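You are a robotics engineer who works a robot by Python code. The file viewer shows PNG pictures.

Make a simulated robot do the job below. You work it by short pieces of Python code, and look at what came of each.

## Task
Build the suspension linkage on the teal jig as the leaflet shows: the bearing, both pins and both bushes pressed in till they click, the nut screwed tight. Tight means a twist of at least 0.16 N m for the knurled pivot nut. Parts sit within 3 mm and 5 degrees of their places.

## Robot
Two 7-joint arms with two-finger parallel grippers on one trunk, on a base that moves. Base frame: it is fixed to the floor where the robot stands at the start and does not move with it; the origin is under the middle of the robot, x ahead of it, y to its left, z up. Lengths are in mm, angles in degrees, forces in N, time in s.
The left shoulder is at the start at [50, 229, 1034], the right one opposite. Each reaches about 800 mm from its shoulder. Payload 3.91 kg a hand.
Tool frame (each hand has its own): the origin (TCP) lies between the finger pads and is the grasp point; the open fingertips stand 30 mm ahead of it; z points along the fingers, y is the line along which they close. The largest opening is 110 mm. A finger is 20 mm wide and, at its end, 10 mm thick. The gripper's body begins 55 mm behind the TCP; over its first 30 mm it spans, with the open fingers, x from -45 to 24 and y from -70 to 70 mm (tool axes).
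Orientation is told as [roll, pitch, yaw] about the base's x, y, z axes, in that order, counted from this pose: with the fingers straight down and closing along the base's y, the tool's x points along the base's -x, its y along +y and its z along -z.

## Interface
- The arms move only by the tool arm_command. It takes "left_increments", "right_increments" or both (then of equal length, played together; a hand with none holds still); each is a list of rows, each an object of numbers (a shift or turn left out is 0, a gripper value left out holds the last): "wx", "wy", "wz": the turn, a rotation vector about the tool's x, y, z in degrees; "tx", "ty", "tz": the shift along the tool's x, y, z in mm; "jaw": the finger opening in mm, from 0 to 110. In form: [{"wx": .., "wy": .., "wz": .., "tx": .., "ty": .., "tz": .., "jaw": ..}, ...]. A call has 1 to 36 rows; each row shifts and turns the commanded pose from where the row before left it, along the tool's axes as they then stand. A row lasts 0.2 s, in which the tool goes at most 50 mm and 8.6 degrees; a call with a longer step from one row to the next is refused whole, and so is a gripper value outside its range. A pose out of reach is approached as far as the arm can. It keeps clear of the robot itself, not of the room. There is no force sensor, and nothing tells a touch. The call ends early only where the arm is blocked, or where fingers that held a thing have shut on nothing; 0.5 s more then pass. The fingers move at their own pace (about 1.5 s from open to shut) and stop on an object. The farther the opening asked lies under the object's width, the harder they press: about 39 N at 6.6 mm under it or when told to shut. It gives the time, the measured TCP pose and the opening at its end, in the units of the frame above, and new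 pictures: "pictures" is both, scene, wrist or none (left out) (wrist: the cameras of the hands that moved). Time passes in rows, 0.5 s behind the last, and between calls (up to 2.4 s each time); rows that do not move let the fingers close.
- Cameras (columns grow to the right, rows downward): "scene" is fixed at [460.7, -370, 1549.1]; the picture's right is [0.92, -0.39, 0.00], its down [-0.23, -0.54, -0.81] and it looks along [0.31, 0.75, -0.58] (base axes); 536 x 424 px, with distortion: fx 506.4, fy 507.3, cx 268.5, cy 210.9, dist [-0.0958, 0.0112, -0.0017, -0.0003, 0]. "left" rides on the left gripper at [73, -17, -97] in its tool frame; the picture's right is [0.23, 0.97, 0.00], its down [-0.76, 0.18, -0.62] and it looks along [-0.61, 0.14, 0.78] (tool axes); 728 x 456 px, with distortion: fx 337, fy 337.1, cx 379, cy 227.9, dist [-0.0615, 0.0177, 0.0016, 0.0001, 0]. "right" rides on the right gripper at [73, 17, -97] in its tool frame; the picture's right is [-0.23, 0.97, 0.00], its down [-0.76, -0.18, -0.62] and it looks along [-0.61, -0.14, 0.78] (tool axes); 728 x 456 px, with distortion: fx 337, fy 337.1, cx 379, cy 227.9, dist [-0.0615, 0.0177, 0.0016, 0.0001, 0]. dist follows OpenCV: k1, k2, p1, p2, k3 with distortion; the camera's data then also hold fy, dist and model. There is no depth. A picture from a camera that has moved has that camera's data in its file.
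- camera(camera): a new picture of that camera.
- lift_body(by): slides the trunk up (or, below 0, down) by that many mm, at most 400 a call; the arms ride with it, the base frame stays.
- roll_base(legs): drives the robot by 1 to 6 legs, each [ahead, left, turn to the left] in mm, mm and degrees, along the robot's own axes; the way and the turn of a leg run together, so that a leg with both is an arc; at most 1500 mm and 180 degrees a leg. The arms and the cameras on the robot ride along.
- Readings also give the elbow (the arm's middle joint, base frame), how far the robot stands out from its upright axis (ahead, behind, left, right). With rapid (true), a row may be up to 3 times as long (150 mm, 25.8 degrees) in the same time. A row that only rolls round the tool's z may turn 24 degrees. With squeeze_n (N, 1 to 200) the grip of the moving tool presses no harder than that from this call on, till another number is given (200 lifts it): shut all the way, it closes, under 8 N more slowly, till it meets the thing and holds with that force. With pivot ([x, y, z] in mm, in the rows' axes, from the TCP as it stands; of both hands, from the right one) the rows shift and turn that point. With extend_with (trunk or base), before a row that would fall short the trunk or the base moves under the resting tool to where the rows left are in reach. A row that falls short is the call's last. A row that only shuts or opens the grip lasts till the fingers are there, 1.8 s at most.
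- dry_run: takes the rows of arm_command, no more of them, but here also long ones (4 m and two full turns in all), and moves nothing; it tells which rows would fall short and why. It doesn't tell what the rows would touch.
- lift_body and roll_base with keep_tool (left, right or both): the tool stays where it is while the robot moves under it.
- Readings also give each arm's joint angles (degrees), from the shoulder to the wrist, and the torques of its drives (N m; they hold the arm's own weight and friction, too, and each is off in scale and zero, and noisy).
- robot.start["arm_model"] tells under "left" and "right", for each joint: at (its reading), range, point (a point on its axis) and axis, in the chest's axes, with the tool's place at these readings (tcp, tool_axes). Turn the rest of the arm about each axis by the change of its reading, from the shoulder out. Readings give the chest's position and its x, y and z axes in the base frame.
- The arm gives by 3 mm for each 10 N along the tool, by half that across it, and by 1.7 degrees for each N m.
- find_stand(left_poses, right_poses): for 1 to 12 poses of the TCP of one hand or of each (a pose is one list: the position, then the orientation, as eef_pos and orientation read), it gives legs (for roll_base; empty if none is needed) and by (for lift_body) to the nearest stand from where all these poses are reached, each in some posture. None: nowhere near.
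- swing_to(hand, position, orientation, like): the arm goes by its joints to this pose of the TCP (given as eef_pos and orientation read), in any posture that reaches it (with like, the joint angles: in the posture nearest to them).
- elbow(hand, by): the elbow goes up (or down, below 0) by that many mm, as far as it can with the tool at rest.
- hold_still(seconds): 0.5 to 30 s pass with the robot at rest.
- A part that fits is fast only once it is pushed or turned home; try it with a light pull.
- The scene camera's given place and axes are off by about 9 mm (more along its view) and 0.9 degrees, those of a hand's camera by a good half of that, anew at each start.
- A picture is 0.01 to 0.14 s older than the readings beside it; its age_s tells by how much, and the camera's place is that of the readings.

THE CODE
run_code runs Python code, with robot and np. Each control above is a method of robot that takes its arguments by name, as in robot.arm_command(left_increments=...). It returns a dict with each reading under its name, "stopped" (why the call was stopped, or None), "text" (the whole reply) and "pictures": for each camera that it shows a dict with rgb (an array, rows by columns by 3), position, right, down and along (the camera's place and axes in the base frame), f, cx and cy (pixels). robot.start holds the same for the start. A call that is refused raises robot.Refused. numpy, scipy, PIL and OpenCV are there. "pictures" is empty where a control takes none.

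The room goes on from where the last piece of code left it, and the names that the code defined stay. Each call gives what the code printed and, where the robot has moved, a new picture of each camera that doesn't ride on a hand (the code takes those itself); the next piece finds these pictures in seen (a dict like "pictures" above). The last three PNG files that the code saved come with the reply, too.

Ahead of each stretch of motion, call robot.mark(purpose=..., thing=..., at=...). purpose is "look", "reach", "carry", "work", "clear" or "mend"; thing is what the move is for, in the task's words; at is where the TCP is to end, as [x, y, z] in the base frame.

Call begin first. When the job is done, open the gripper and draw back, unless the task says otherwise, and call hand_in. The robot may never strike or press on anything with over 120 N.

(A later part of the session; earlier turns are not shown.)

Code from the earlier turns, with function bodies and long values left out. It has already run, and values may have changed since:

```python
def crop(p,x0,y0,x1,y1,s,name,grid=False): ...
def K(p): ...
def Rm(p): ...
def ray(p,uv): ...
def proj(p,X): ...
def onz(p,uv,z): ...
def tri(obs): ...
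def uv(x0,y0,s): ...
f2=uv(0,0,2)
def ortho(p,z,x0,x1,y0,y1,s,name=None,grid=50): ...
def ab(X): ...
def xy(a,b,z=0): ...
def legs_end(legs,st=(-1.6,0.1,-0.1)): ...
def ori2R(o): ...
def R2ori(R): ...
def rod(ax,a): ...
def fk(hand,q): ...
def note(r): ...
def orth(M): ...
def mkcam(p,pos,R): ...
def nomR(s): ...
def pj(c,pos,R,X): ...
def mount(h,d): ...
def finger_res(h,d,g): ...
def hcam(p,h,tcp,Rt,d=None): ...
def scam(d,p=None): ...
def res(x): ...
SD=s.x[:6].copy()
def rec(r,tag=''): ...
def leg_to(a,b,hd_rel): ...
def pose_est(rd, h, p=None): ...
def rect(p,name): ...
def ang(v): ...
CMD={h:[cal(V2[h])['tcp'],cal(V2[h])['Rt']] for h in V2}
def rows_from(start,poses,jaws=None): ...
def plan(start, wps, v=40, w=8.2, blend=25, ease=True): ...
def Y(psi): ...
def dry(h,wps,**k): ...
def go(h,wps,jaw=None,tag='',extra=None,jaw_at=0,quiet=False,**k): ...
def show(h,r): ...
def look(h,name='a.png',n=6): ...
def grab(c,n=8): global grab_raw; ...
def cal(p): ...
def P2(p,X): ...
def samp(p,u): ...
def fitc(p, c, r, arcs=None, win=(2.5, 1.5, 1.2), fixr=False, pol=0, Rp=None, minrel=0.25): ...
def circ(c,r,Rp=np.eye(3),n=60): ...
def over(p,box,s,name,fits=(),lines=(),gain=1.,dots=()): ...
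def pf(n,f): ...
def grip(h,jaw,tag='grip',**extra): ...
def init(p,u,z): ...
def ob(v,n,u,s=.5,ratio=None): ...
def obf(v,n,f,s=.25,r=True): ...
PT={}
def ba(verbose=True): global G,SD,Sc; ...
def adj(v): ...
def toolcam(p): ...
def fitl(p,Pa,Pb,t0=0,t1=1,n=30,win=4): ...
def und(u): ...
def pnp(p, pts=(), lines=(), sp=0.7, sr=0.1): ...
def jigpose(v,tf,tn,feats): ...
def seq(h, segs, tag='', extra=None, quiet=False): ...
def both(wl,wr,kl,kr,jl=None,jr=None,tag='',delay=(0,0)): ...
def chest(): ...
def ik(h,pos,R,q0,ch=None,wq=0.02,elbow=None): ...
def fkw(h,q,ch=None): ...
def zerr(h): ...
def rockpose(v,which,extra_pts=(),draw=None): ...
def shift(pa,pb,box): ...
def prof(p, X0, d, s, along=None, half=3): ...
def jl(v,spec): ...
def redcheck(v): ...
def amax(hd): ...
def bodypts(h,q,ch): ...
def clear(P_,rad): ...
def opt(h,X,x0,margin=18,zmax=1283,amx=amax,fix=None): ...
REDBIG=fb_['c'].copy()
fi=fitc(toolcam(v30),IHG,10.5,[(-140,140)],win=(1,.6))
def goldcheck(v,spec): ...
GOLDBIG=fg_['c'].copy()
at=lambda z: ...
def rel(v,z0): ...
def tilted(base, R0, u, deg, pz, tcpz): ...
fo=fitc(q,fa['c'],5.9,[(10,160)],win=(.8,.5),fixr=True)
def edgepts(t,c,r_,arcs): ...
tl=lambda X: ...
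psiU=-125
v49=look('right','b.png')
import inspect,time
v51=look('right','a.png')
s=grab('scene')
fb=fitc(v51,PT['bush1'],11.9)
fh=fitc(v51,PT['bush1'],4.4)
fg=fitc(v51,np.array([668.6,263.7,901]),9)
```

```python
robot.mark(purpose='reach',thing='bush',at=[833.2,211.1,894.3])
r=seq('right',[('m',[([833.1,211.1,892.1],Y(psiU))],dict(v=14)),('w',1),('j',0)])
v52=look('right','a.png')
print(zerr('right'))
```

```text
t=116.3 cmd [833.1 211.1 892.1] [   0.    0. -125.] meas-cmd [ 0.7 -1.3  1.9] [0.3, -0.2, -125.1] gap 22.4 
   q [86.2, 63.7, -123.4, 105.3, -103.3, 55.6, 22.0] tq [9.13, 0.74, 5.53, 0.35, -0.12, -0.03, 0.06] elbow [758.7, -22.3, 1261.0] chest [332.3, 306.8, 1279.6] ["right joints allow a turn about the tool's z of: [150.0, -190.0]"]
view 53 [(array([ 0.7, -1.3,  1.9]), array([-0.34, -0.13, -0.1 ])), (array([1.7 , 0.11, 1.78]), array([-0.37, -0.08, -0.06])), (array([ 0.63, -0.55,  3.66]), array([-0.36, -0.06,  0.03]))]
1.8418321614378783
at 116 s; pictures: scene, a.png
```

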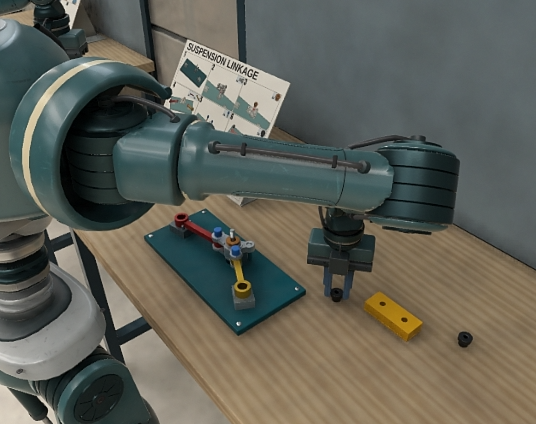

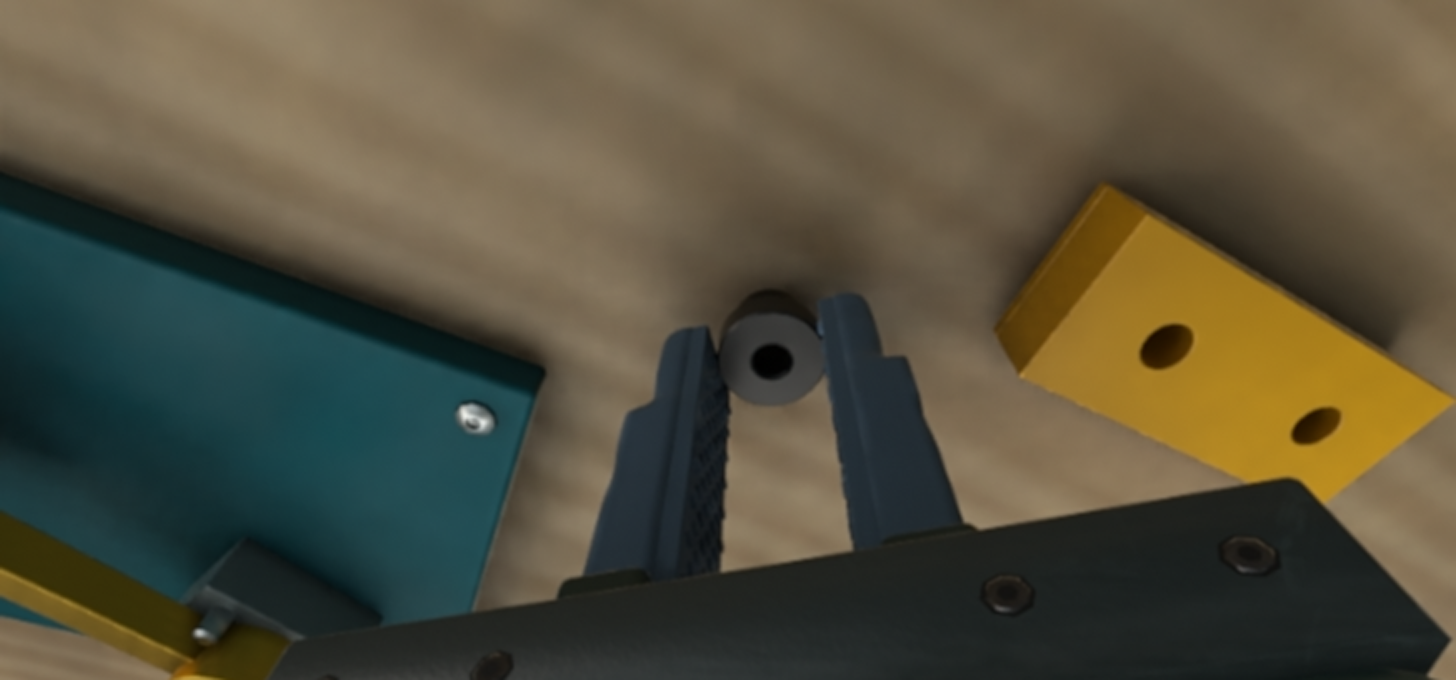

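```python
t52=toolcam(v52)
fh=fitc(t52,np.array([0,0,24.8]),4.4); pf('hole in tool',fh)
# gold eye from earlier views
for v in (v49,v51):
    try:
        f=fitc(v,np.array([669.5,263.7,901]),8.5); pf('gold bore',f); print(np.round(v['position'],1))
    except Exception as e: print(e)
for zz in (899,900,901,902):
    print(zz,[np.round(fitc(v,np.array([670.5,263.7,zz]),8.5)['c'][:2],2) for v in (v49,v51)])
print(dry('right',[([833.1,211.1,945],Y(psiU)),([740,241,968],Y(psiU)),([670,263.6,958],Y(psiU))]))
```

```text
hole in tool [0.01, -0.02, 24.8] r 4.52 n 90/90 rms 0.04
gold bore [669.48, 264.13, 901.0] r 9.17 n 75/90 rms 0.10
[ 709.6  419.1 1088.4]
gold bore [671.38, 263.57, 901.0] r 8.36 n 84/90 rms 0.17
[ 888.9  263.7 1030.2]
899 [array([669. , 262.5]), array([668. , 263.6])]
900 [array([669.3, 263.3]), array([669.7, 263.6])]
901 [array([669.5, 264.1]), array([671.4, 263.6])]
902 [array([669.7, 265. ]), array([673.1, 263.6])]
7 every row is in reach
{'stopped': None, 'text': 'every row is in reach', 'every row is in reach': '', 'pictures': {}}
at 116 s; pictures: scene
```

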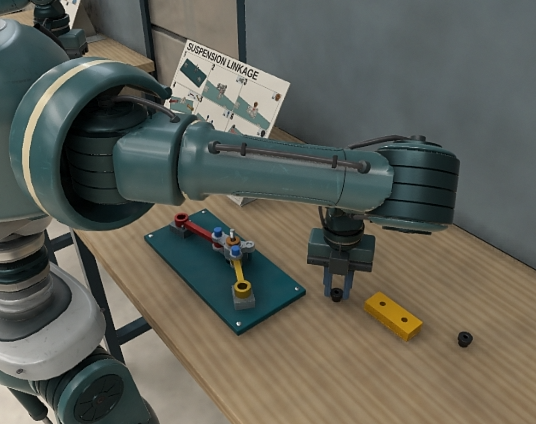

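```python
GOLDBIG=np.array([669.4,263.5,900.0])
robot.mark(purpose='carry',thing='bush',at=[669.4,263.5,932])
r=go('right',[([833.1,211.1,940],Y(psiU)),([745,239,966],Y(psiU)),([669.2,263.7,953],Y(psiU))],v=40,blend=30)
v53=look('right','a.png')
```

```text
t=118.2 cmd [669.2 263.7 953. ] [   0.    0. -125.] meas-cmd [0.1 1.6 2.4] [0.0, -0.2, -125.0] gap 22.4 
   q [87.3, 58.0, -121.0, 137.6, -116.6, 69.5, 60.5] tq [7.89, 0.43, 4.32, 1.77, -0.07, -0.14, 0.02] elbow [770.5, 6.1, 1258.9] chest [332.3, 306.8, 1279.0] ["right joints allow a turn about the tool's z of: [110.0, -240.0]"]
view 54 [(array([0.1, 1.6, 2.4]), array([-0.16,  0.11, -0.  ])), (array([1.33, 1.47, 3.42]), array([-0.15,  0.12, -0.01])), (array([0.86, 1.09, 4.4 ]), array([-0.13,  0.19, -0.01]))]
at 118 s; pictures: scene, a.png
```

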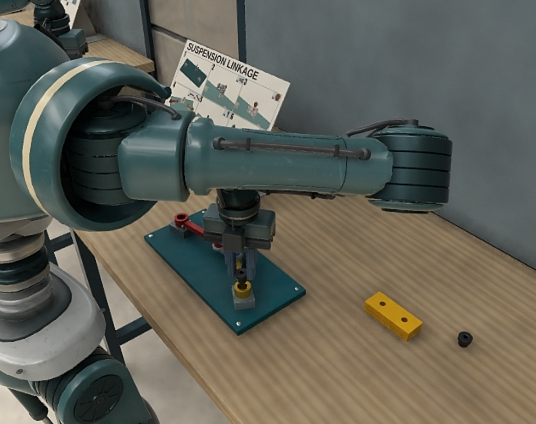

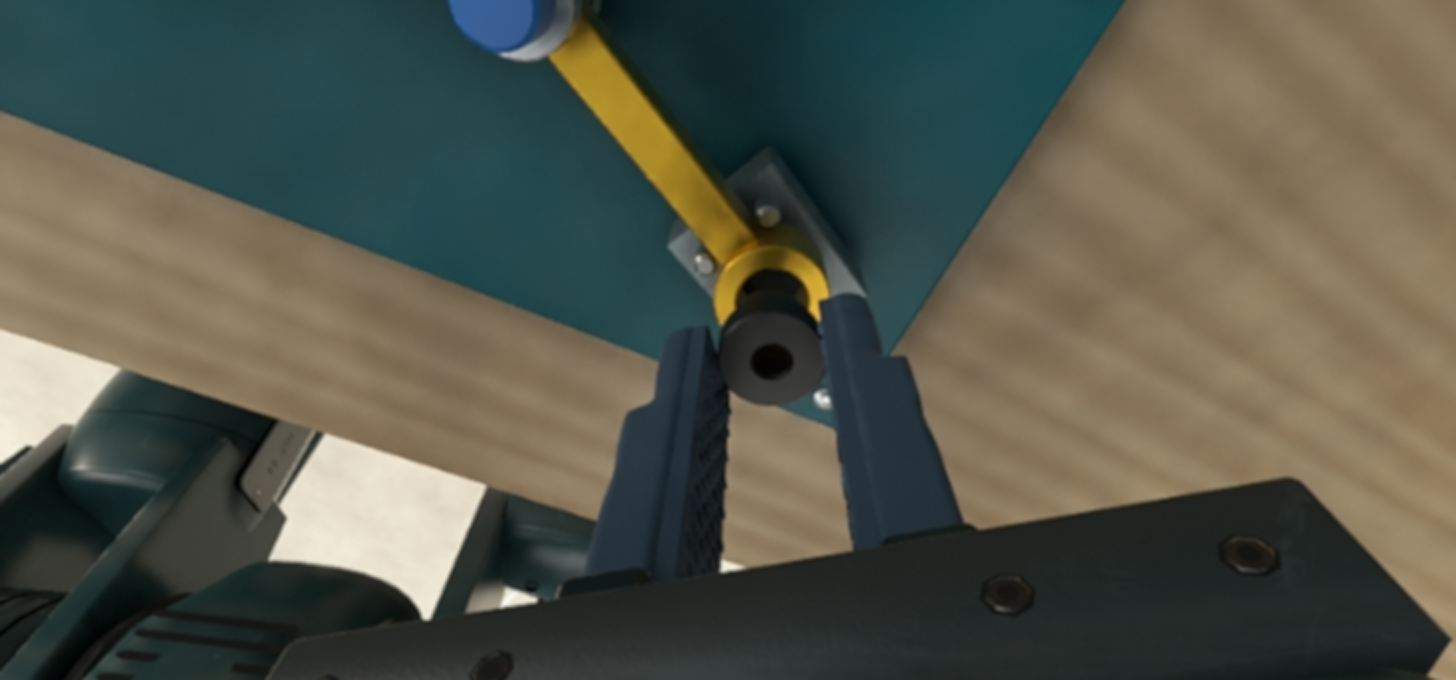

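```python
t53=toolcam(v53); pf('hole in tool',fitc(t53,np.array([0,0,24.8]),4.4))
ls=jl(v53,[('cNR','cNL',0.12,0.45),('cNR','cFR',0.25,0.7)])
def pegfit(v,name,r=2.5):
    f=fitc(v,PT[name],r); return f
pts=[(PT['pegR1'],f2(704,264),1.5),(PT['pegR2'],f2(768,215),1.5)]
q53=pnp(v53,pts,ls)
print(type(q53), np.round(q53['tcp'],2), np.round(v53['tcp'],2))
for q in (v53,q53):
    fo=fitc(q,GOLDBIG,14.7,arcs=[(-45,0),(115,160)]); pf('outer',fo)
    fi=fitc(q,GOLDBIG,9,arcs=[(-40,150)]); pf('bore',fi)
    bot=q['tcp']+q['Rt']@np.array([0,0,43.8]); print('bush bottom',np.round(bot,2))
over(q53,(340,100,430,210),8,'a.png',fits=[fo,fi],gain=1.8)
```

```text
hole in tool [0.0, -0.0, 24.8] r 4.56 n 85/90 rms 0.04
Traceback (most recent call last):
  File "code92", line 6, in <module>
    q53=pnp(v53,pts,ls)
  File "code28", line 13, in pnp
    m=mount(p['hand'],MD[p['hand']]); Ln=[(a,b,np.r_[und(u),1],s) for a,b,u,s in lines]
                                                     ~~~^^^
  File "code28", line 10, in und
    def und(u): return cv2.undistortPointsIter(np.array([[u]],float),K(HC),np.array(HC['dist']),None,None,(3,50,1e-9))[0,0]
                                               ~~~~~~~~^^^^^^^^^^^^^
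ValueError: setting an array element with a sequence. The requested array has an inhomogeneous shape after 3 dimensions. The detected shape was (1, 1, 4) + inhomogeneous part.
at 118 s; pictures: none, as the robot has not moved
```

```python
print(type(ls),len(ls),[ (type(x),len(x)) for x in ls])
LLs=[e for l in ls for e in l]
q53=pnp(v53,pts,LLs)
print(type(q53), np.round(q53['tcp'],2), np.round(v53['tcp'],2))
for q in (v53,q53):
    fo=fitc(q,GOLDBIG,14.7,arcs=[(-45,0),(115,160)]); pf('outer',fo)
    fi=fitc(q,GOLDBIG,9,arcs=[(-40,150)]); pf('bore',fi)
    bot=q['tcp']+q['Rt']@np.array([0,0,43.8]); print('bush bottom',np.round(bot,2))
over(q53,(340,100,430,210),8,'a.png',fits=[fo,fi],gain=1.8)
```

```text
<class 'tuple'> 2 [(<class 'list'>, 4), (<class 'list'>, 2)]
Traceback (most recent call last):
  File "code93", line 3, in <module>
    q53=pnp(v53,pts,LLs)
  File "code28", line 13, in pnp
    m=mount(p['hand'],MD[p['hand']]); Ln=[(a,b,np.r_[und(u),1],s) for a,b,u,s in lines]
                                                     ~~~^^^
  File "code28", line 10, in und
    def und(u): return cv2.undistortPointsIter(np.array([[u]],float),K(HC),np.array(HC['dist']),None,None,(3,50,1e-9))[0,0]
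                                               ~~~~~~~~^^^^^^^^^^^^^
ValueError: could not convert string to float: 'inl'
at 118 s; pictures: none, as the robot has not moved
```

```python
LLs,lfs=ls
q53=pnp(v53,pts,LLs)
print(type(q53), np.round(q53['tcp'],2), np.round(v53['tcp'],2))
for q in (v53,q53):
    fo=fitc(q,GOLDBIG,14.7,arcs=[(-45,0),(115,160)]); pf('outer',fo)
    fi=fitc(q,GOLDBIG,9,arcs=[(-40,150)]); pf('bore',fi)
    bot=q['tcp']+q['Rt']@np.array([0,0,43.8]); print('bush bottom',np.round(bot,2))
over(q53,(340,100,430,210),8,'a.png',fits=[fo,fi],gain=1.8)
```

```text
pnp d [-0.78  0.31 -0.19  0.02  0.02  0.01] sd [0.4  0.39 0.58 0.1  0.1  0.1 ] res [ 0.6  0.7 -0.5  0.6 -0.2  0.1  0.7  0.2] true-cmd [-0.02  1.69  3.22] [-0.12  0.16 -0.  ]
<class 'dict'> [669.2 265.4 956.2] [670.  265.1 956.4]
outer [669.55, 264.24, 900.0] r 14.61 n 23/24 rms 0.08
bore [669.29, 263.62, 900.0] r 9.61 n 46/48 rms 0.09
bush bottom [669.9 265.  912.6]
outer [668.79, 264.61, 900.0] r 14.60 n 23/24 rms 0.08
bore [668.55, 264.01, 900.0] r 9.60 n 46/48 rms 0.09
bush bottom [669.1 265.3 912.4]
at 118 s; pictures: a.png
```

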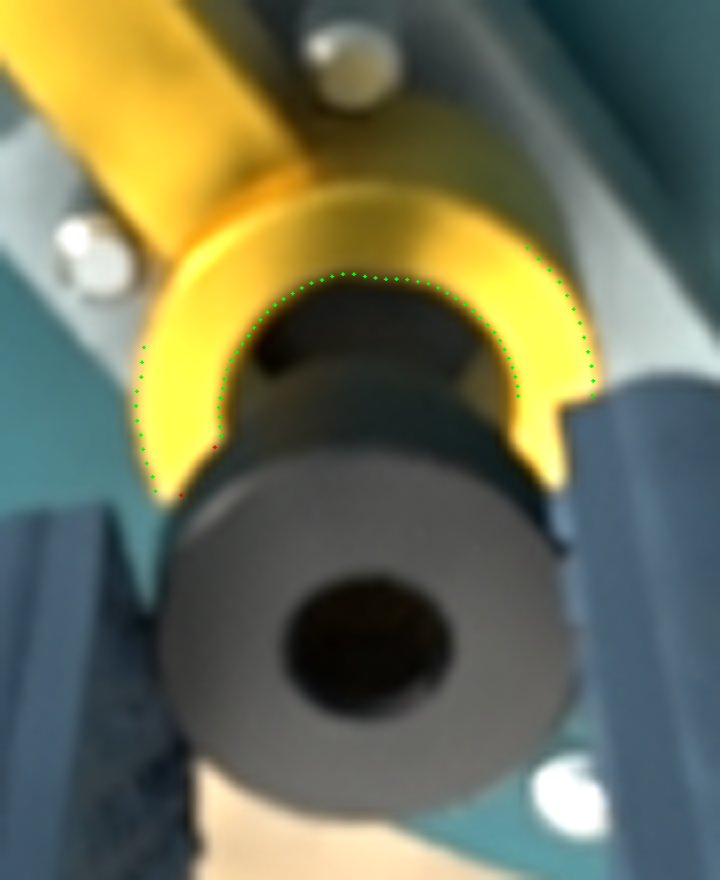

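```python
r=go('right',[([668.9,263.9,944],Y(psiU)),([668.9,264.0,929.0],Y(psiU))],v=7,blend=3)
v54=look('right','a.png'); print(zerr('right'))
t54=toolcam(v54); pf('hole in tool',fitc(t54,np.array([0,0,24.8]),4.4))
crop(v54,330,110,440,220,7,'b.png')
```

```text
t=119.5 cmd [668.9 264.  929. ] [   0.    0. -125.] meas-cmd [0.1 0.3 3. ] [0.2, -0.3, -125.2] gap 22.4 
   q [85.0, 56.3, -123.4, 135.0, -120.2, 66.9, 61.6] tq [6.84, -0.31, 4.47, 0.81, -0.48, -0.37, 0.1] elbow [774.0, 14.9, 1250.9] chest [329.9, 305.8, 1278.8] ["right joints allow a turn about the tool's z of: [120.0, -240.0]"]
view 55 [(array([0.1, 0.3, 3. ]), array([-0.36,  0.01, -0.2 ])), (array([-0.08, -0.5 ,  4.63]), array([-0.3 ,  0.02, -0.11])), (array([-1.67, -0.38,  4.91]), array([-0.33,  0.12, -0.08]))]
3.8133437711887836
hole in tool [0.0, -0.02, 24.8] r 4.54 n 90/90 rms 0.04
at 119 s; pictures: scene, a.png, b.png
```

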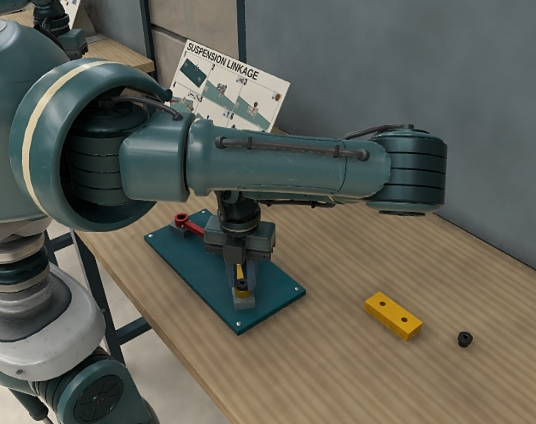

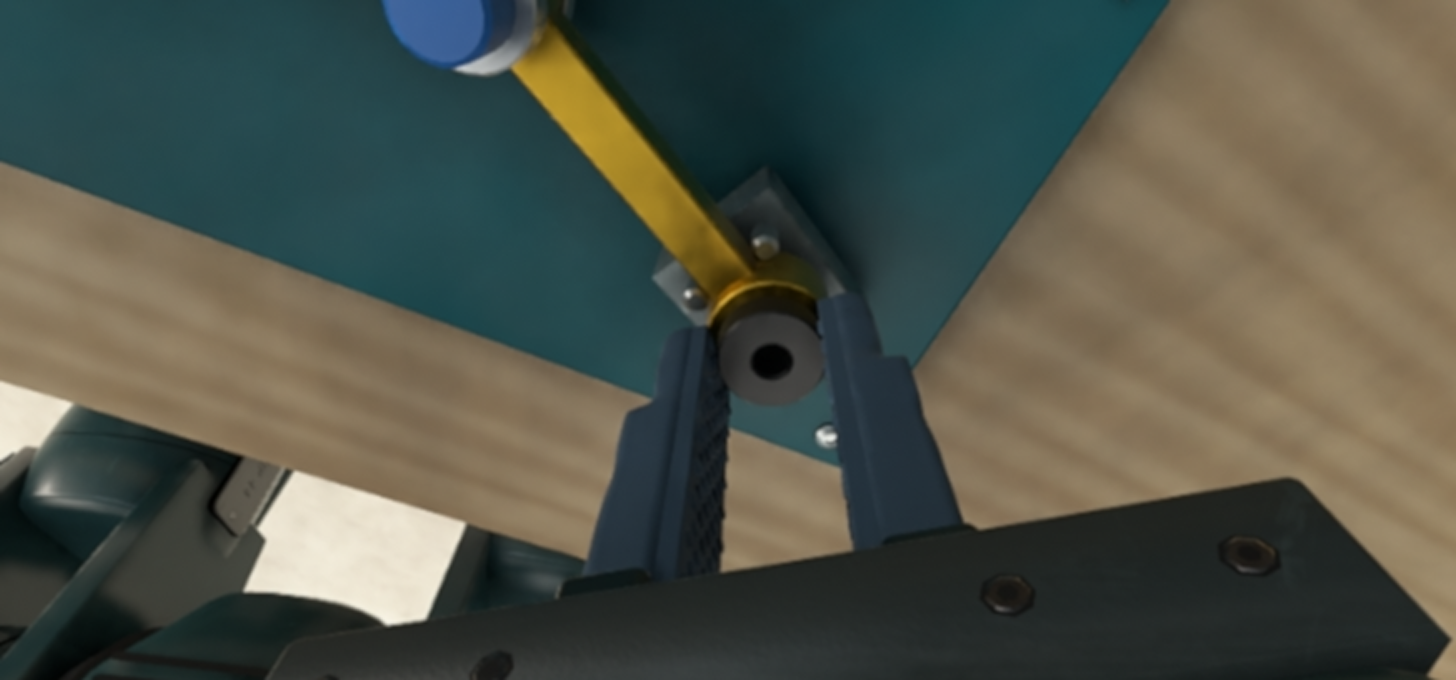

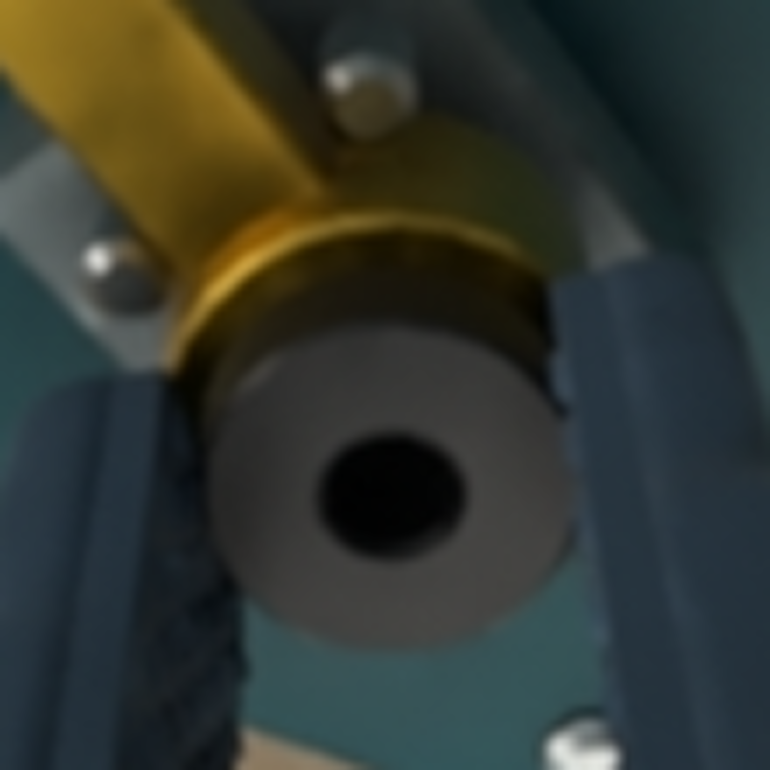

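```python
robot.mark(purpose='work',thing='bush',at=[668.9,264.0,931])
r=seq('right',[('m',[([668.9,264.0,920.5],Y(psiU))],dict(v=3.5))])
v55=look('right','a.png'); print(zerr('right'))
t55=toolcam(v55); pf('hole in tool',fitc(t55,np.array([0,0,24.8]),4.4))
crop(v55,330,110,440,220,7,'b.png')
def gpose(v):
    LLs,_=jl(v,[('cNR','cNL',0.12,0.4),('cNR','cFR',0.25,0.65)])
    return LLs
for v in (v54,v55):
    q=pnp(v,[],gpose(v))
for box in [(335,138,358,160),(372,112,394,132),(400,208,424,228),(190,0,280,40)]:
    print(box,shift(v54,v55,box))
```

```text
t=120.5 cmd [668.9 264.  920.5] [   0.    0. -125.] meas-cmd [-0.5  0.5 12.4] [0.4, 0.0, -125.0] gap 22.8 
   q [84.5, 56.3, -123.2, 134.9, -120.8, 66.9, 61.6] tq [2.06, -1.19, 0.5, -1.51, -0.46, -1.3, 0.04] elbow [775.8, 14.7, 1249.4] chest [329.1, 306.2, 1278.9] ["right joints allow a turn about the tool's z of: [120.0, -240.0]"]
view 56 [(array([-0.5,  0.5, 12.4]), array([-0.23, -0.33, -0.  ])), (array([-0.27,  0.25, 12.13]), array([-0.15, -0.24,  0.04])), (array([-0.12,  0.09, 13.04]), array([-0.19, -0.24, -0.03]))]
12.263085864116874
hole in tool [-0.5, -0.11, 24.8] r 4.58 n 90/90 rms 0.05
pnp d [ 0.18  0.43 -0.38  0.01 -0.01  0.  ] sd [0.42 0.45 0.59 0.1  0.1  0.1 ] res [-0.4  0.1  0.2  0.1] true-cmd [-0.38  0.23  3.8 ] [-0.32  0.04 -0.13]
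pnp d [ 0.15  0.46 -0.39  0.01 -0.01 -0.  ] sd [0.42 0.45 0.59 0.1  0.1  0.1 ] res [-0.3 -0.   0.3  0. ] true-cmd [-0.14  0.74 12.13] [-0.18 -0.28  0.  ]
(335, 138, 358, 160) [0.06, 0.96, 0.99]
(372, 112, 394, 132) [0.32, 1.0, 0.99]
(400, 208, 424, 228) [0.22, 1.48, 0.99]
(190, 0, 280, 40) [0.15, 0.05, 1.0]
at 121 s; pictures: scene, a.png, b.png
```

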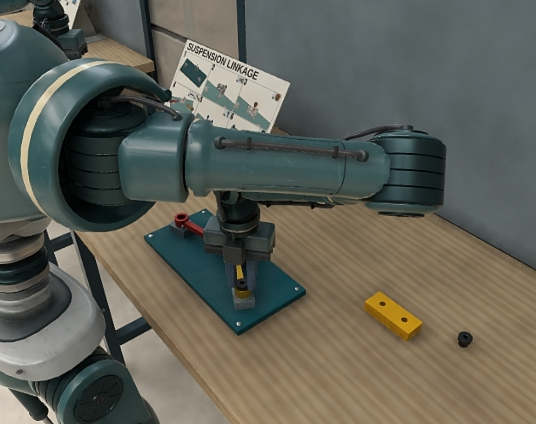

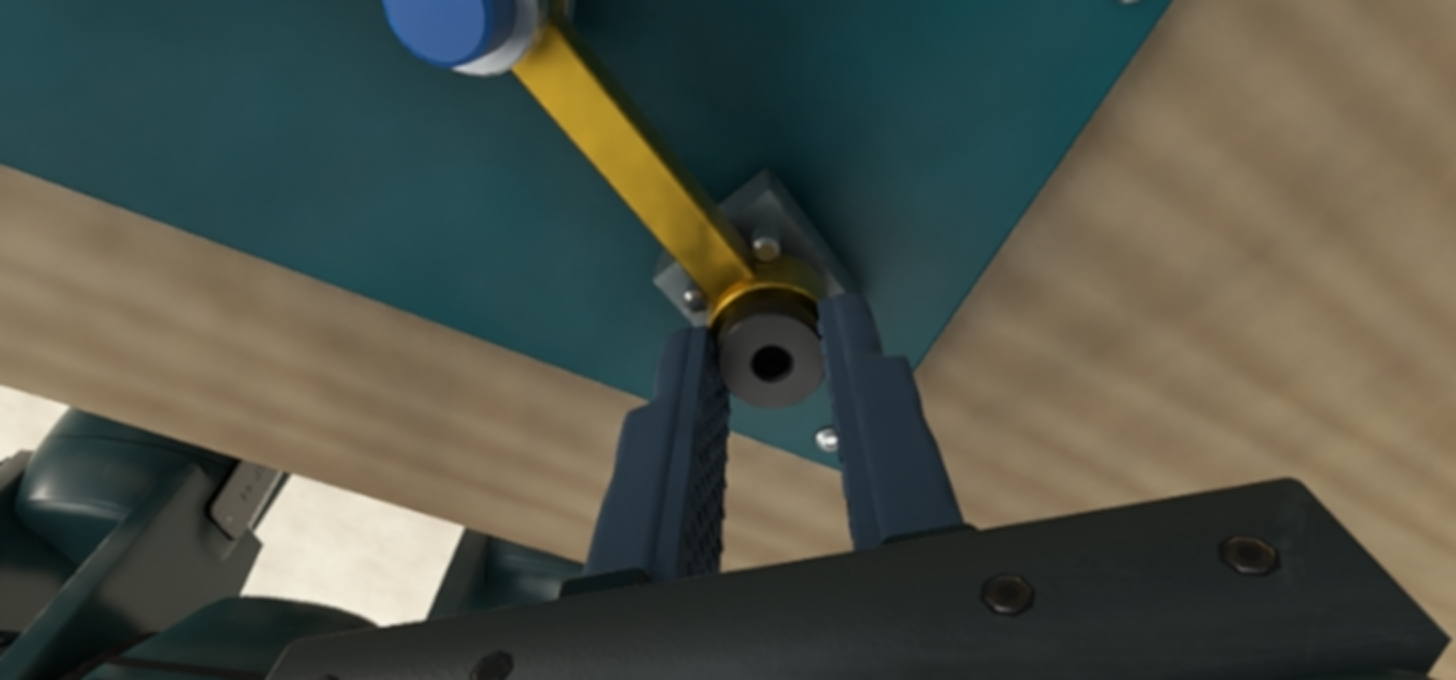

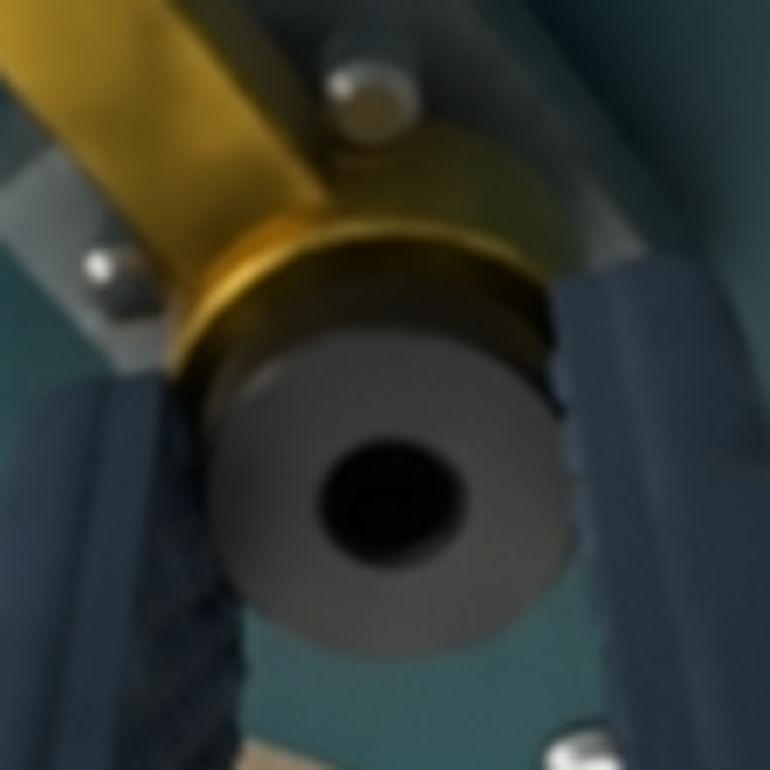

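```python
r=seq('right',[('m',[([668.9,264.0,934.0],Y(psiU))],dict(v=5))])
v56=look('right','a.png'); print(zerr('right'))
t56=toolcam(v56); pf('hole in tool',fitc(t56,np.array([0,0,24.8]),4.4))
crop(v56,330,110,440,220,7,'b.png')
q=pnp(v56,[],gpose(v56))
for box in [(338,141,354,157),(374,114,392,131),(400,208,424,228),(190,0,280,40),(365,137,405,150),(372,168,400,194)]:
    print(box,shift(v54,v56,box))
```

```text
t=121.6 cmd [668.9 264.  934. ] [   0.    0. -125.] meas-cmd [-0.7 -0.4  0.9] [-0.1, -0.3, -125.2] gap 22.7 
   q [84.9, 56.8, -122.7, 135.4, -119.8, 67.4, 61.2] tq [8.04, -0.21, 4.96, 1.56, -0.12, -0.04, 0.11] elbow [775.2, 13.4, 1247.8] chest [331.1, 305.7, 1278.7] ["right joints allow a turn about the tool's z of: [120.0, -240.0]"]
view 57 [(array([-0.7, -0.4,  0.9]), array([-0.19,  0.25, -0.2 ])), (array([ 0.7 , -1.01,  2.27]), array([-0.26,  0.13, -0.07])), (array([ 0.93, -0.56,  2.5 ]), array([-0.31,  0.23,  0.03]))]
1.5837894151502496
hole in tool [-0.55, -0.16, 24.8] r 4.58 n 87/90 rms 0.04
pnp d [-0.18  0.85 -0.41  0.03  0.01  0.  ] sd [0.43 0.48 0.61 0.1  0.1  0.1 ] res [-0.2  0.1  0.5  0.2] true-cmd [0.13 0.19 1.48] [-0.23  0.21 -0.08]
(338, 141, 354, 157) [0.36, -2.42, 0.91]
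(374, 114, 392, 131) [0.37, -2.21, 0.92]
(400, 208, 424, 228) [-0.25, -2.4, 0.99]
(190, 0, 280, 40) [0.0, -1.6, 0.99]
(365, 137, 405, 150) [0.02, 0.86, 0.98]
(372, 168, 400, 194) [-0.14, 0.98, 1.0]
at 122 s; pictures: scene, a.png, b.png
```

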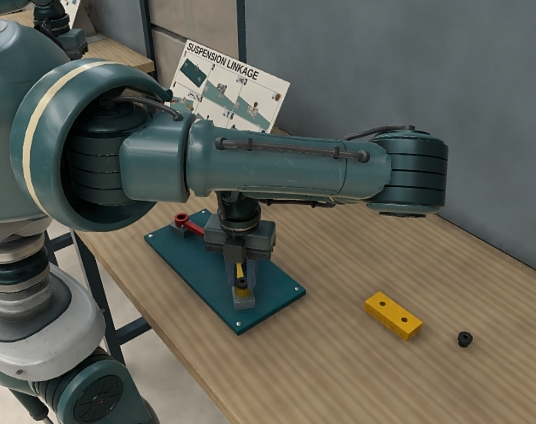

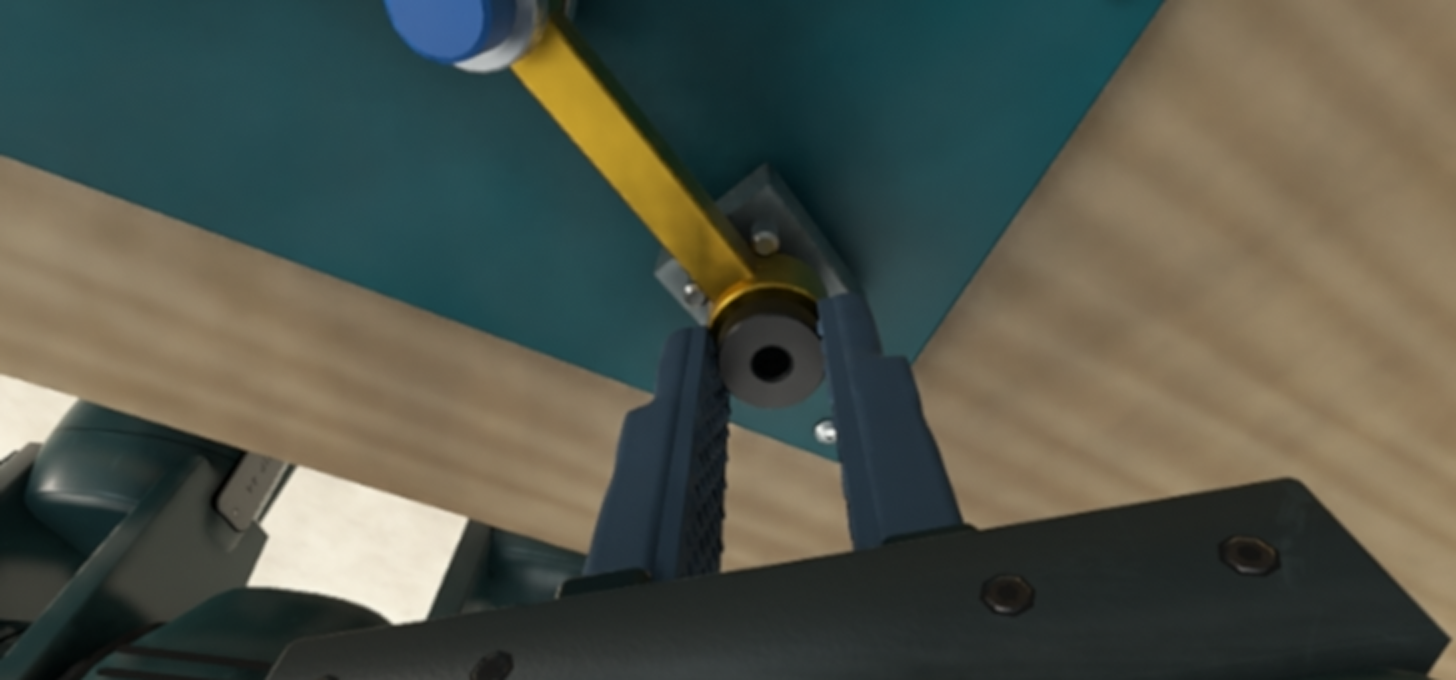

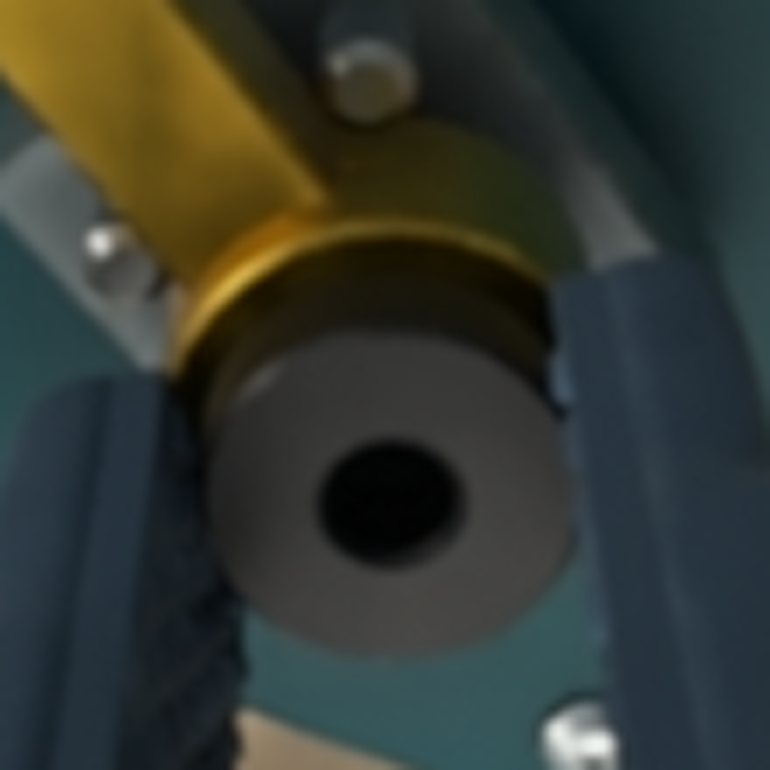

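```python
robot.mark(purpose='clear',thing='bush',at=[668.9,264.0,955])
r=seq('right',[('m',[([668.9,264.0,929.8],Y(psiU))],dict(v=4)),('j',36)])
robot.mark(purpose='reach',thing='bush',at=[983.5,29.9,894.3])
r=go('right',[([668.9,264.0,962],Y(psiU)),([900,92,950],Y(psiU)),([983.5,29.9,918],Y(psiU))],v=45,blend=20)
v57=look('right','a.png')
fh=fitc(v57,PT['bush2'],4.4); pf('hole',fh); fb=fitc(v57,PT['bush2'],11.9); pf('bush',fb); print(np.round(v57['tcp'],2))
```

```text
t=122.7 cmd [668.9 264.  929.8] [   0.    0. -125.] meas-cmd [ 1.1 -0.2  1.1] [-0.2, -0.3, -124.9] gap 35.6 
   q [84.3, 56.7, -122.9, 134.8, -120.5, 66.8, 60.9] tq [7.44, 0.93, 4.35, 1.68, -0.12, -0.04, 0.04] elbow [772.5, 12.5, 1249.0] chest [331.1, 305.7, 1278.8] ["right joints allow a turn about the tool's z of: [120.0, -240.0]"]
t=125.4 cmd [983.5  29.9 918. ] [   0.    0. -125.] meas-cmd [0.9 0.6 2.2] [-0.3, -0.3, -124.9] gap 35.6 
   q [86.6, 70.5, -120.8, 66.1, -75.8, 59.0, -32.6] tq [9.52, 1.1, 4.89, -1.71, -0.18, -0.17, 0.09] elbow [738.8, -53.2, 1263.4] chest [330.2, 306.3, 1279.7] ["right joints allow a turn about the tool's z of: [200.0, -140.0]"]
view 58 [(array([0.9, 0.6, 2.2]), array([-0.07,  0.42,  0.1 ])), (array([ 0.22, -0.13,  2.88]), array([-0.05,  0.28,  0.1 ])), (array([ 0.93, -0.2 ,  2.6 ]), array([0.05, 0.26, 0.19]))]
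hole [982.88, 28.91, 869.31] r 4.48 n 90/90 rms 0.05
bush [982.77, 28.91, 869.31] r 11.77 n 68/90 rms 0.13
[984.2  30.  920.6]
at 125 s; pictures: scene, a.png
```

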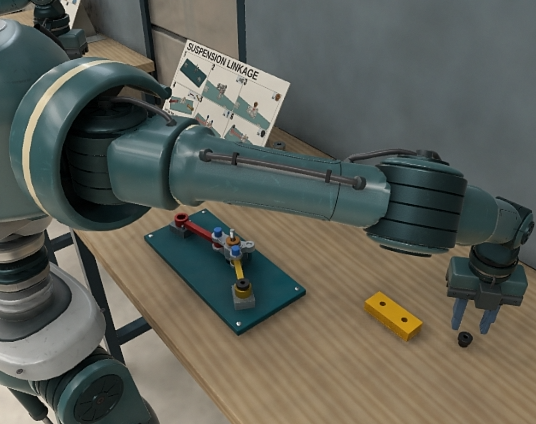

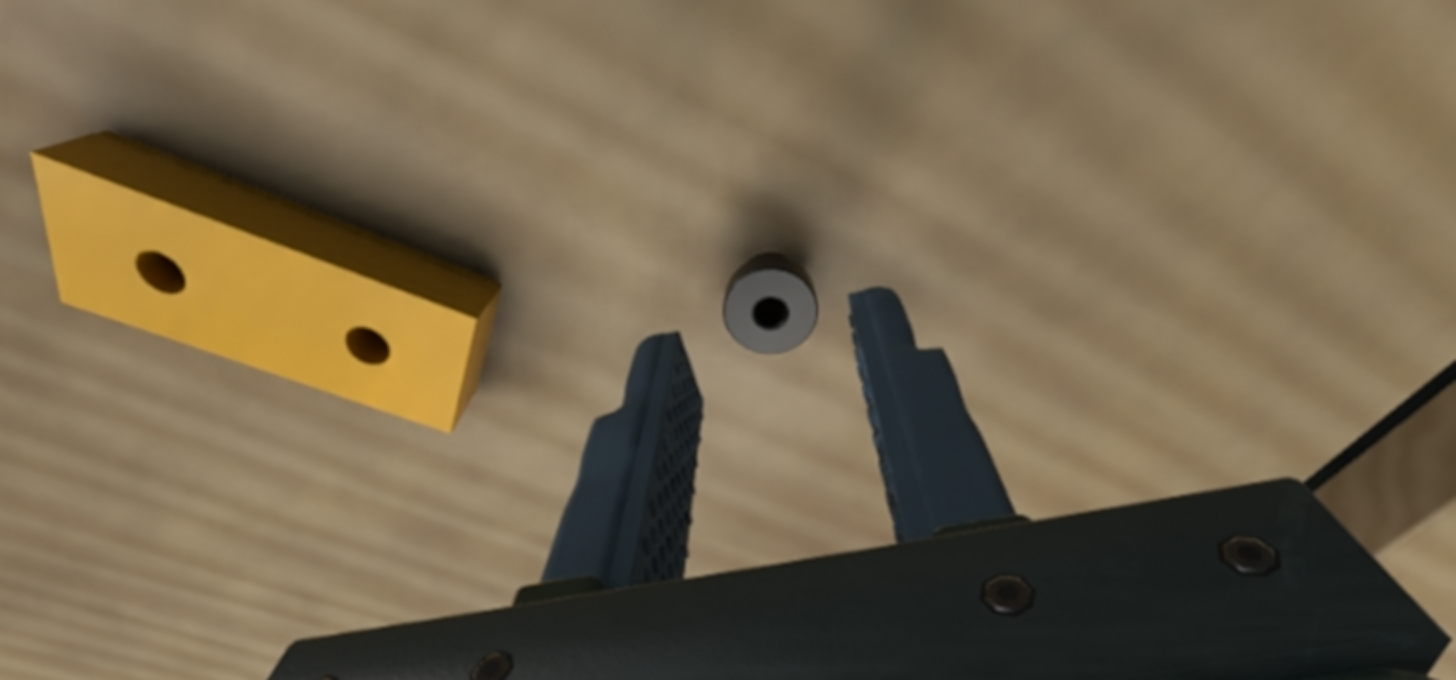

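```python
r=seq('right',[('m',[([982.6,29.0,892.3],Y(psiU))],dict(v=14)),('w',1),('j',0)])
v58=look('right','a.png'); print(zerr('right'))
t58=toolcam(v58); pf('hole in tool',fitc(t58,np.array([0,0,24.8]),4.4))
wps=[([982.6,29.0,945],Y(psiU)),([760,323,1012],Y(psiU+10)),([660,456,1005],Y(psiU+20)),([620.9,508.2,955],Y(psiU+20))]
print(dry('right',wps,v=45)['text'])
s=scam(SD,grab('scene')); crop(s,160,195,290,325,7,'b.png')
```

```text
t=127.1 cmd [982.6  29.  892.3] [   0.    0. -125.] meas-cmd [-0.6 -0.4  3.8] [-0.1, -0.3, -125.0] gap 22.7 
   q [82.2, 68.5, -120.6, 63.3, -73.8, 55.5, -33.9] tq [9.29, 1.25, 4.79, -1.8, -0.1, -0.05, 0.07] elbow [745.2, -45.0, 1250.1] chest [330.2, 306.3, 1279.7] ["right joints allow a turn about the tool's z of: [210.0, -140.0]"]
view 59 [(array([-0.6, -0.4,  3.8]), array([-0.19,  0.25, -0.  ])), (array([-0.41, -1.31,  3.39]), array([-0.19,  0.19,  0.03])), (array([-0.16, -1.77,  4.13]), array([-0.06,  0.18,  0.17]))]
3.5974232907940404
hole in tool [1.63, 0.12, 24.8] r 4.47 n 90/90 rms 0.03
17 every row is in reach
every row is in reach
at 127 s; pictures: scene, a.png, b.png
```

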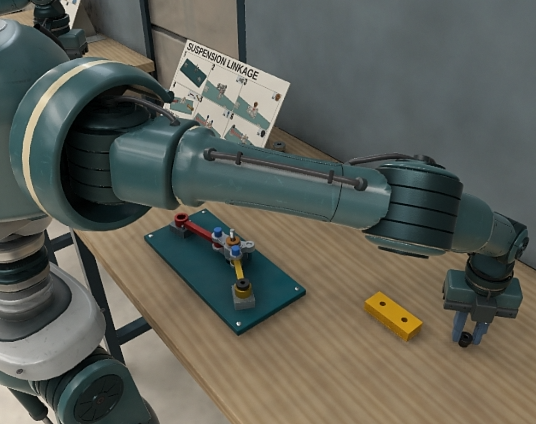

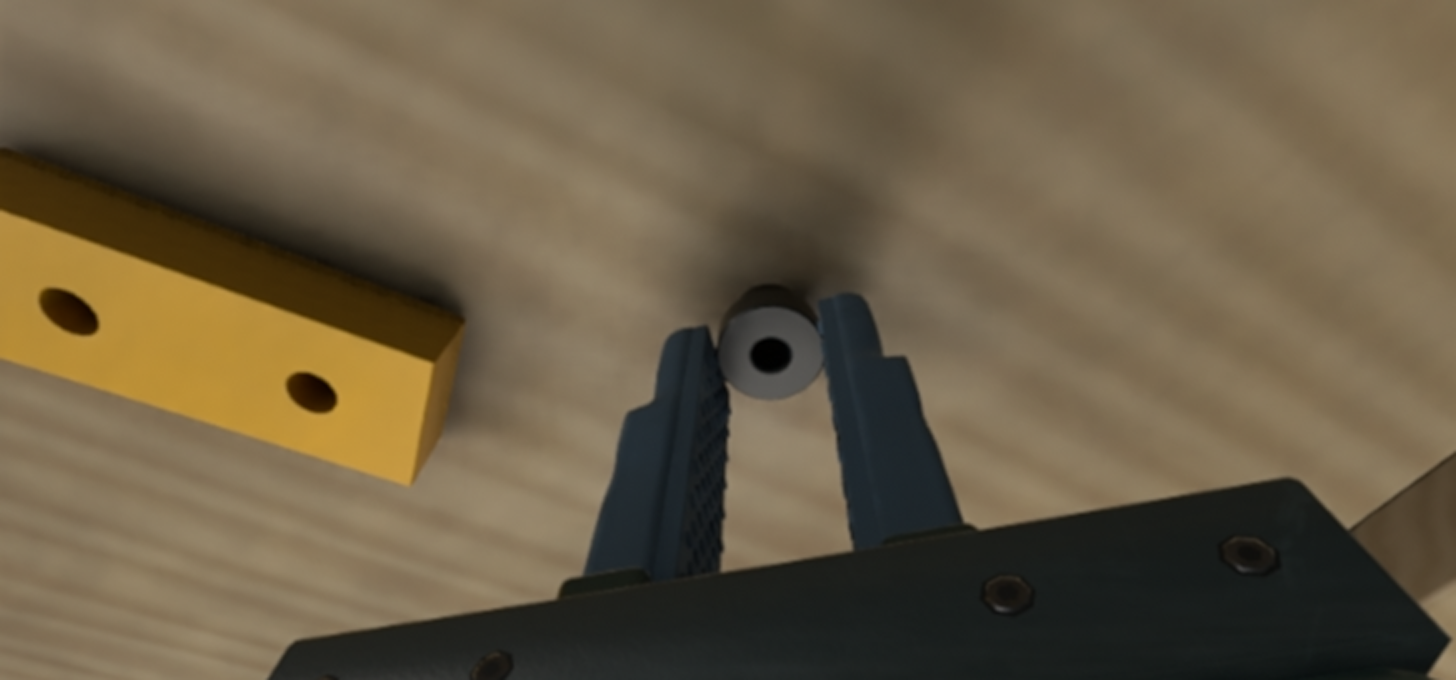

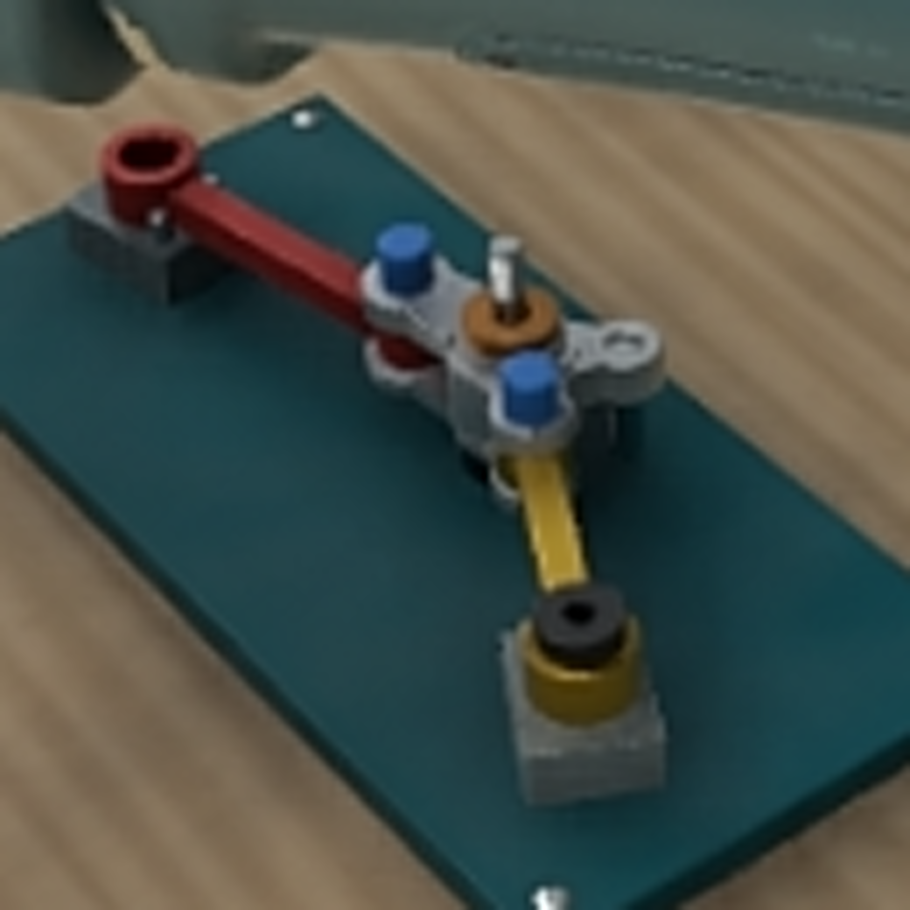

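```python
wps=[([982.6,29.0,940],Y(psiU)),([770,310,1004],Y(psiU)),([660,456,1000],Y(psiU)),([620.9,508.2,956],Y(psiU))]
d_=dry('right',wps,v=45)
if d_['text'].startswith('every'):
    robot.mark(purpose='carry',thing='bush',at=[620.9,508.2,934])
    r=go('right',wps,v=45,blend=30)
    v59=look('right','a.png')
    t59=toolcam(v59); pf('hole in tool',fitc(t59,np.array([0.7,0,26.4]),4.4))
```

```text
16 every row is in reach
t=130.9 cmd [620.9 508.2 956. ] [   0.    0. -125.] meas-cmd [ 1.4 -0.9  1.3] [-0.2, -0.3, -125.0] gap 22.7 
   q [88.3, 8.2, -111.9, 101.8, -96.3, 68.7, 70.7] tq [11.74, 0.23, 6.29, -0.41, -0.11, -0.1, 0.03] elbow [770.5, 269.3, 1258.8] chest [331.1, 305.8, 1274.7] ["right joints allow a turn about the tool's z of: [100.0, -240.0]"]
view 60 [(array([ 1.4, -0.9,  1.3]), array([-0.13,  0.34, -0.  ])), (array([ 1.87, -1.31,  1.17]), array([-0.09,  0.17, -0.03])), (array([ 2.74, -2.05,  2.26]), array([-0.06,  0.11,  0.15]))]
hole in tool [0.76, -0.05, 26.4] r 4.60 n 74/90 rms 0.03
at 131 s; pictures: scene, a.png
```

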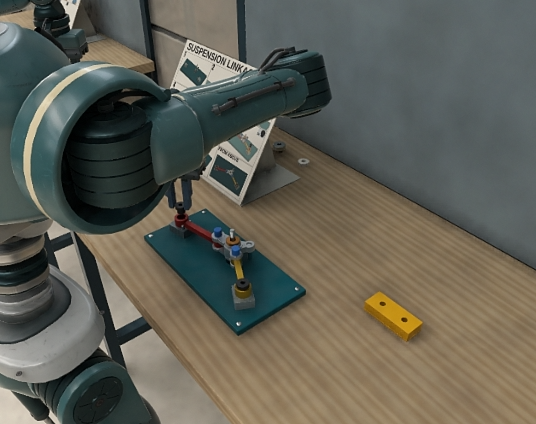

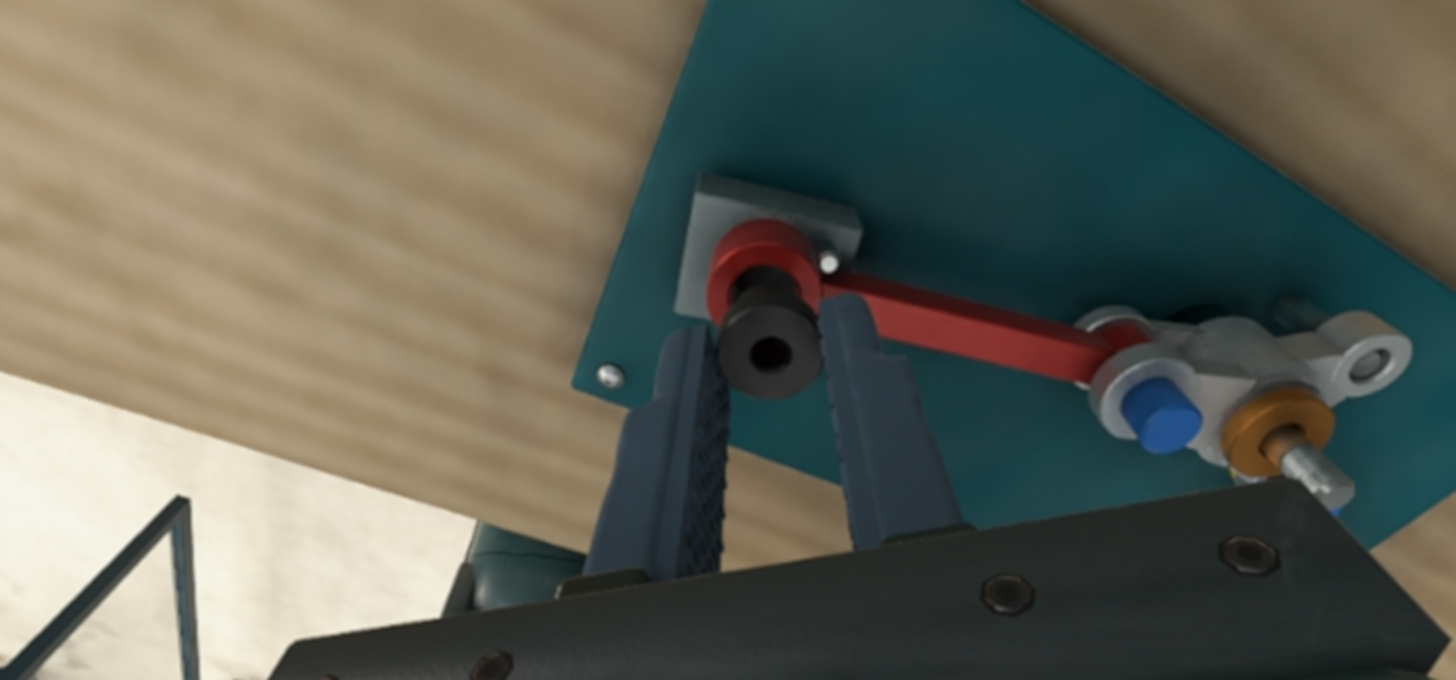

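```python
S3=scam(SD,grab('scene',16))
def rpose(v):
    LLs,_=jl(v,[('cNL','cFL',0.1,0.7),('cFL','cFR',0.25,0.6)])
    return LLs
q59=pnp(v59,[(PT['pegL2'],f2(828,263),1.5),(PT['scrNL'],f2(610,376),1.5),(PT['cNL'],f2(572,385),1.5)],rpose(v59))
for q in (v59,q59):
    for zz in (900,901):
        c_=np.r_[REDBIG[:2],zz]
        fo=fitc(q,c_,14.7,arcs=[(-30,0),(115,160)]); pf('outer',fo)
        fi=fitc(q,c_,9.3,arcs=[(-30,140)]); pf('bore',fi)
    bot=q['tcp']+q['Rt']@np.array([0.76,0,45.4]); print('bush bottom',np.round(bot,2))
over(q59,(340,100,430,210),8,'a.png',fits=[fo,fi],gain=1.8)
crop(S3,220,110,330,220,8,'b.png')
```

```text
pnp d [-0.48  0.15  0.   -0.    0.03  0.  ] sd [0.28 0.27 0.6  0.1  0.1  0.08] res [-1.2 -1.2 -0.2 -0.1 -0.9  1.3 -0.4 -0.3 -0.  -0.1] true-cmd [ 1.52 -1.27  1.58] [-0.1   0.23  0.04]
outer [621.2, 507.16, 900.0] r 14.86 n 18/20 rms 0.10
bore [621.03, 506.89, 900.0] r 9.87 n 42/43 rms 0.12
outer [621.55, 507.52, 901.0] r 14.74 n 19/20 rms 0.11
bore [621.39, 507.23, 901.0] r 9.80 n 43/43 rms 0.13
bush bottom [623.2 507.3 912.2]
outer [620.69, 507.32, 900.0] r 14.86 n 18/20 rms 0.10
bore [620.51, 507.03, 900.0] r 9.88 n 42/43 rms 0.12
outer [621.04, 507.65, 901.0] r 14.76 n 18/20 rms 0.11
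bore [620.87, 507.37, 901.0] r 9.81 n 43/43 rms 0.13
bush bottom [622.7 507.5 912.2]
at 131 s; pictures: a.png, b.png
```

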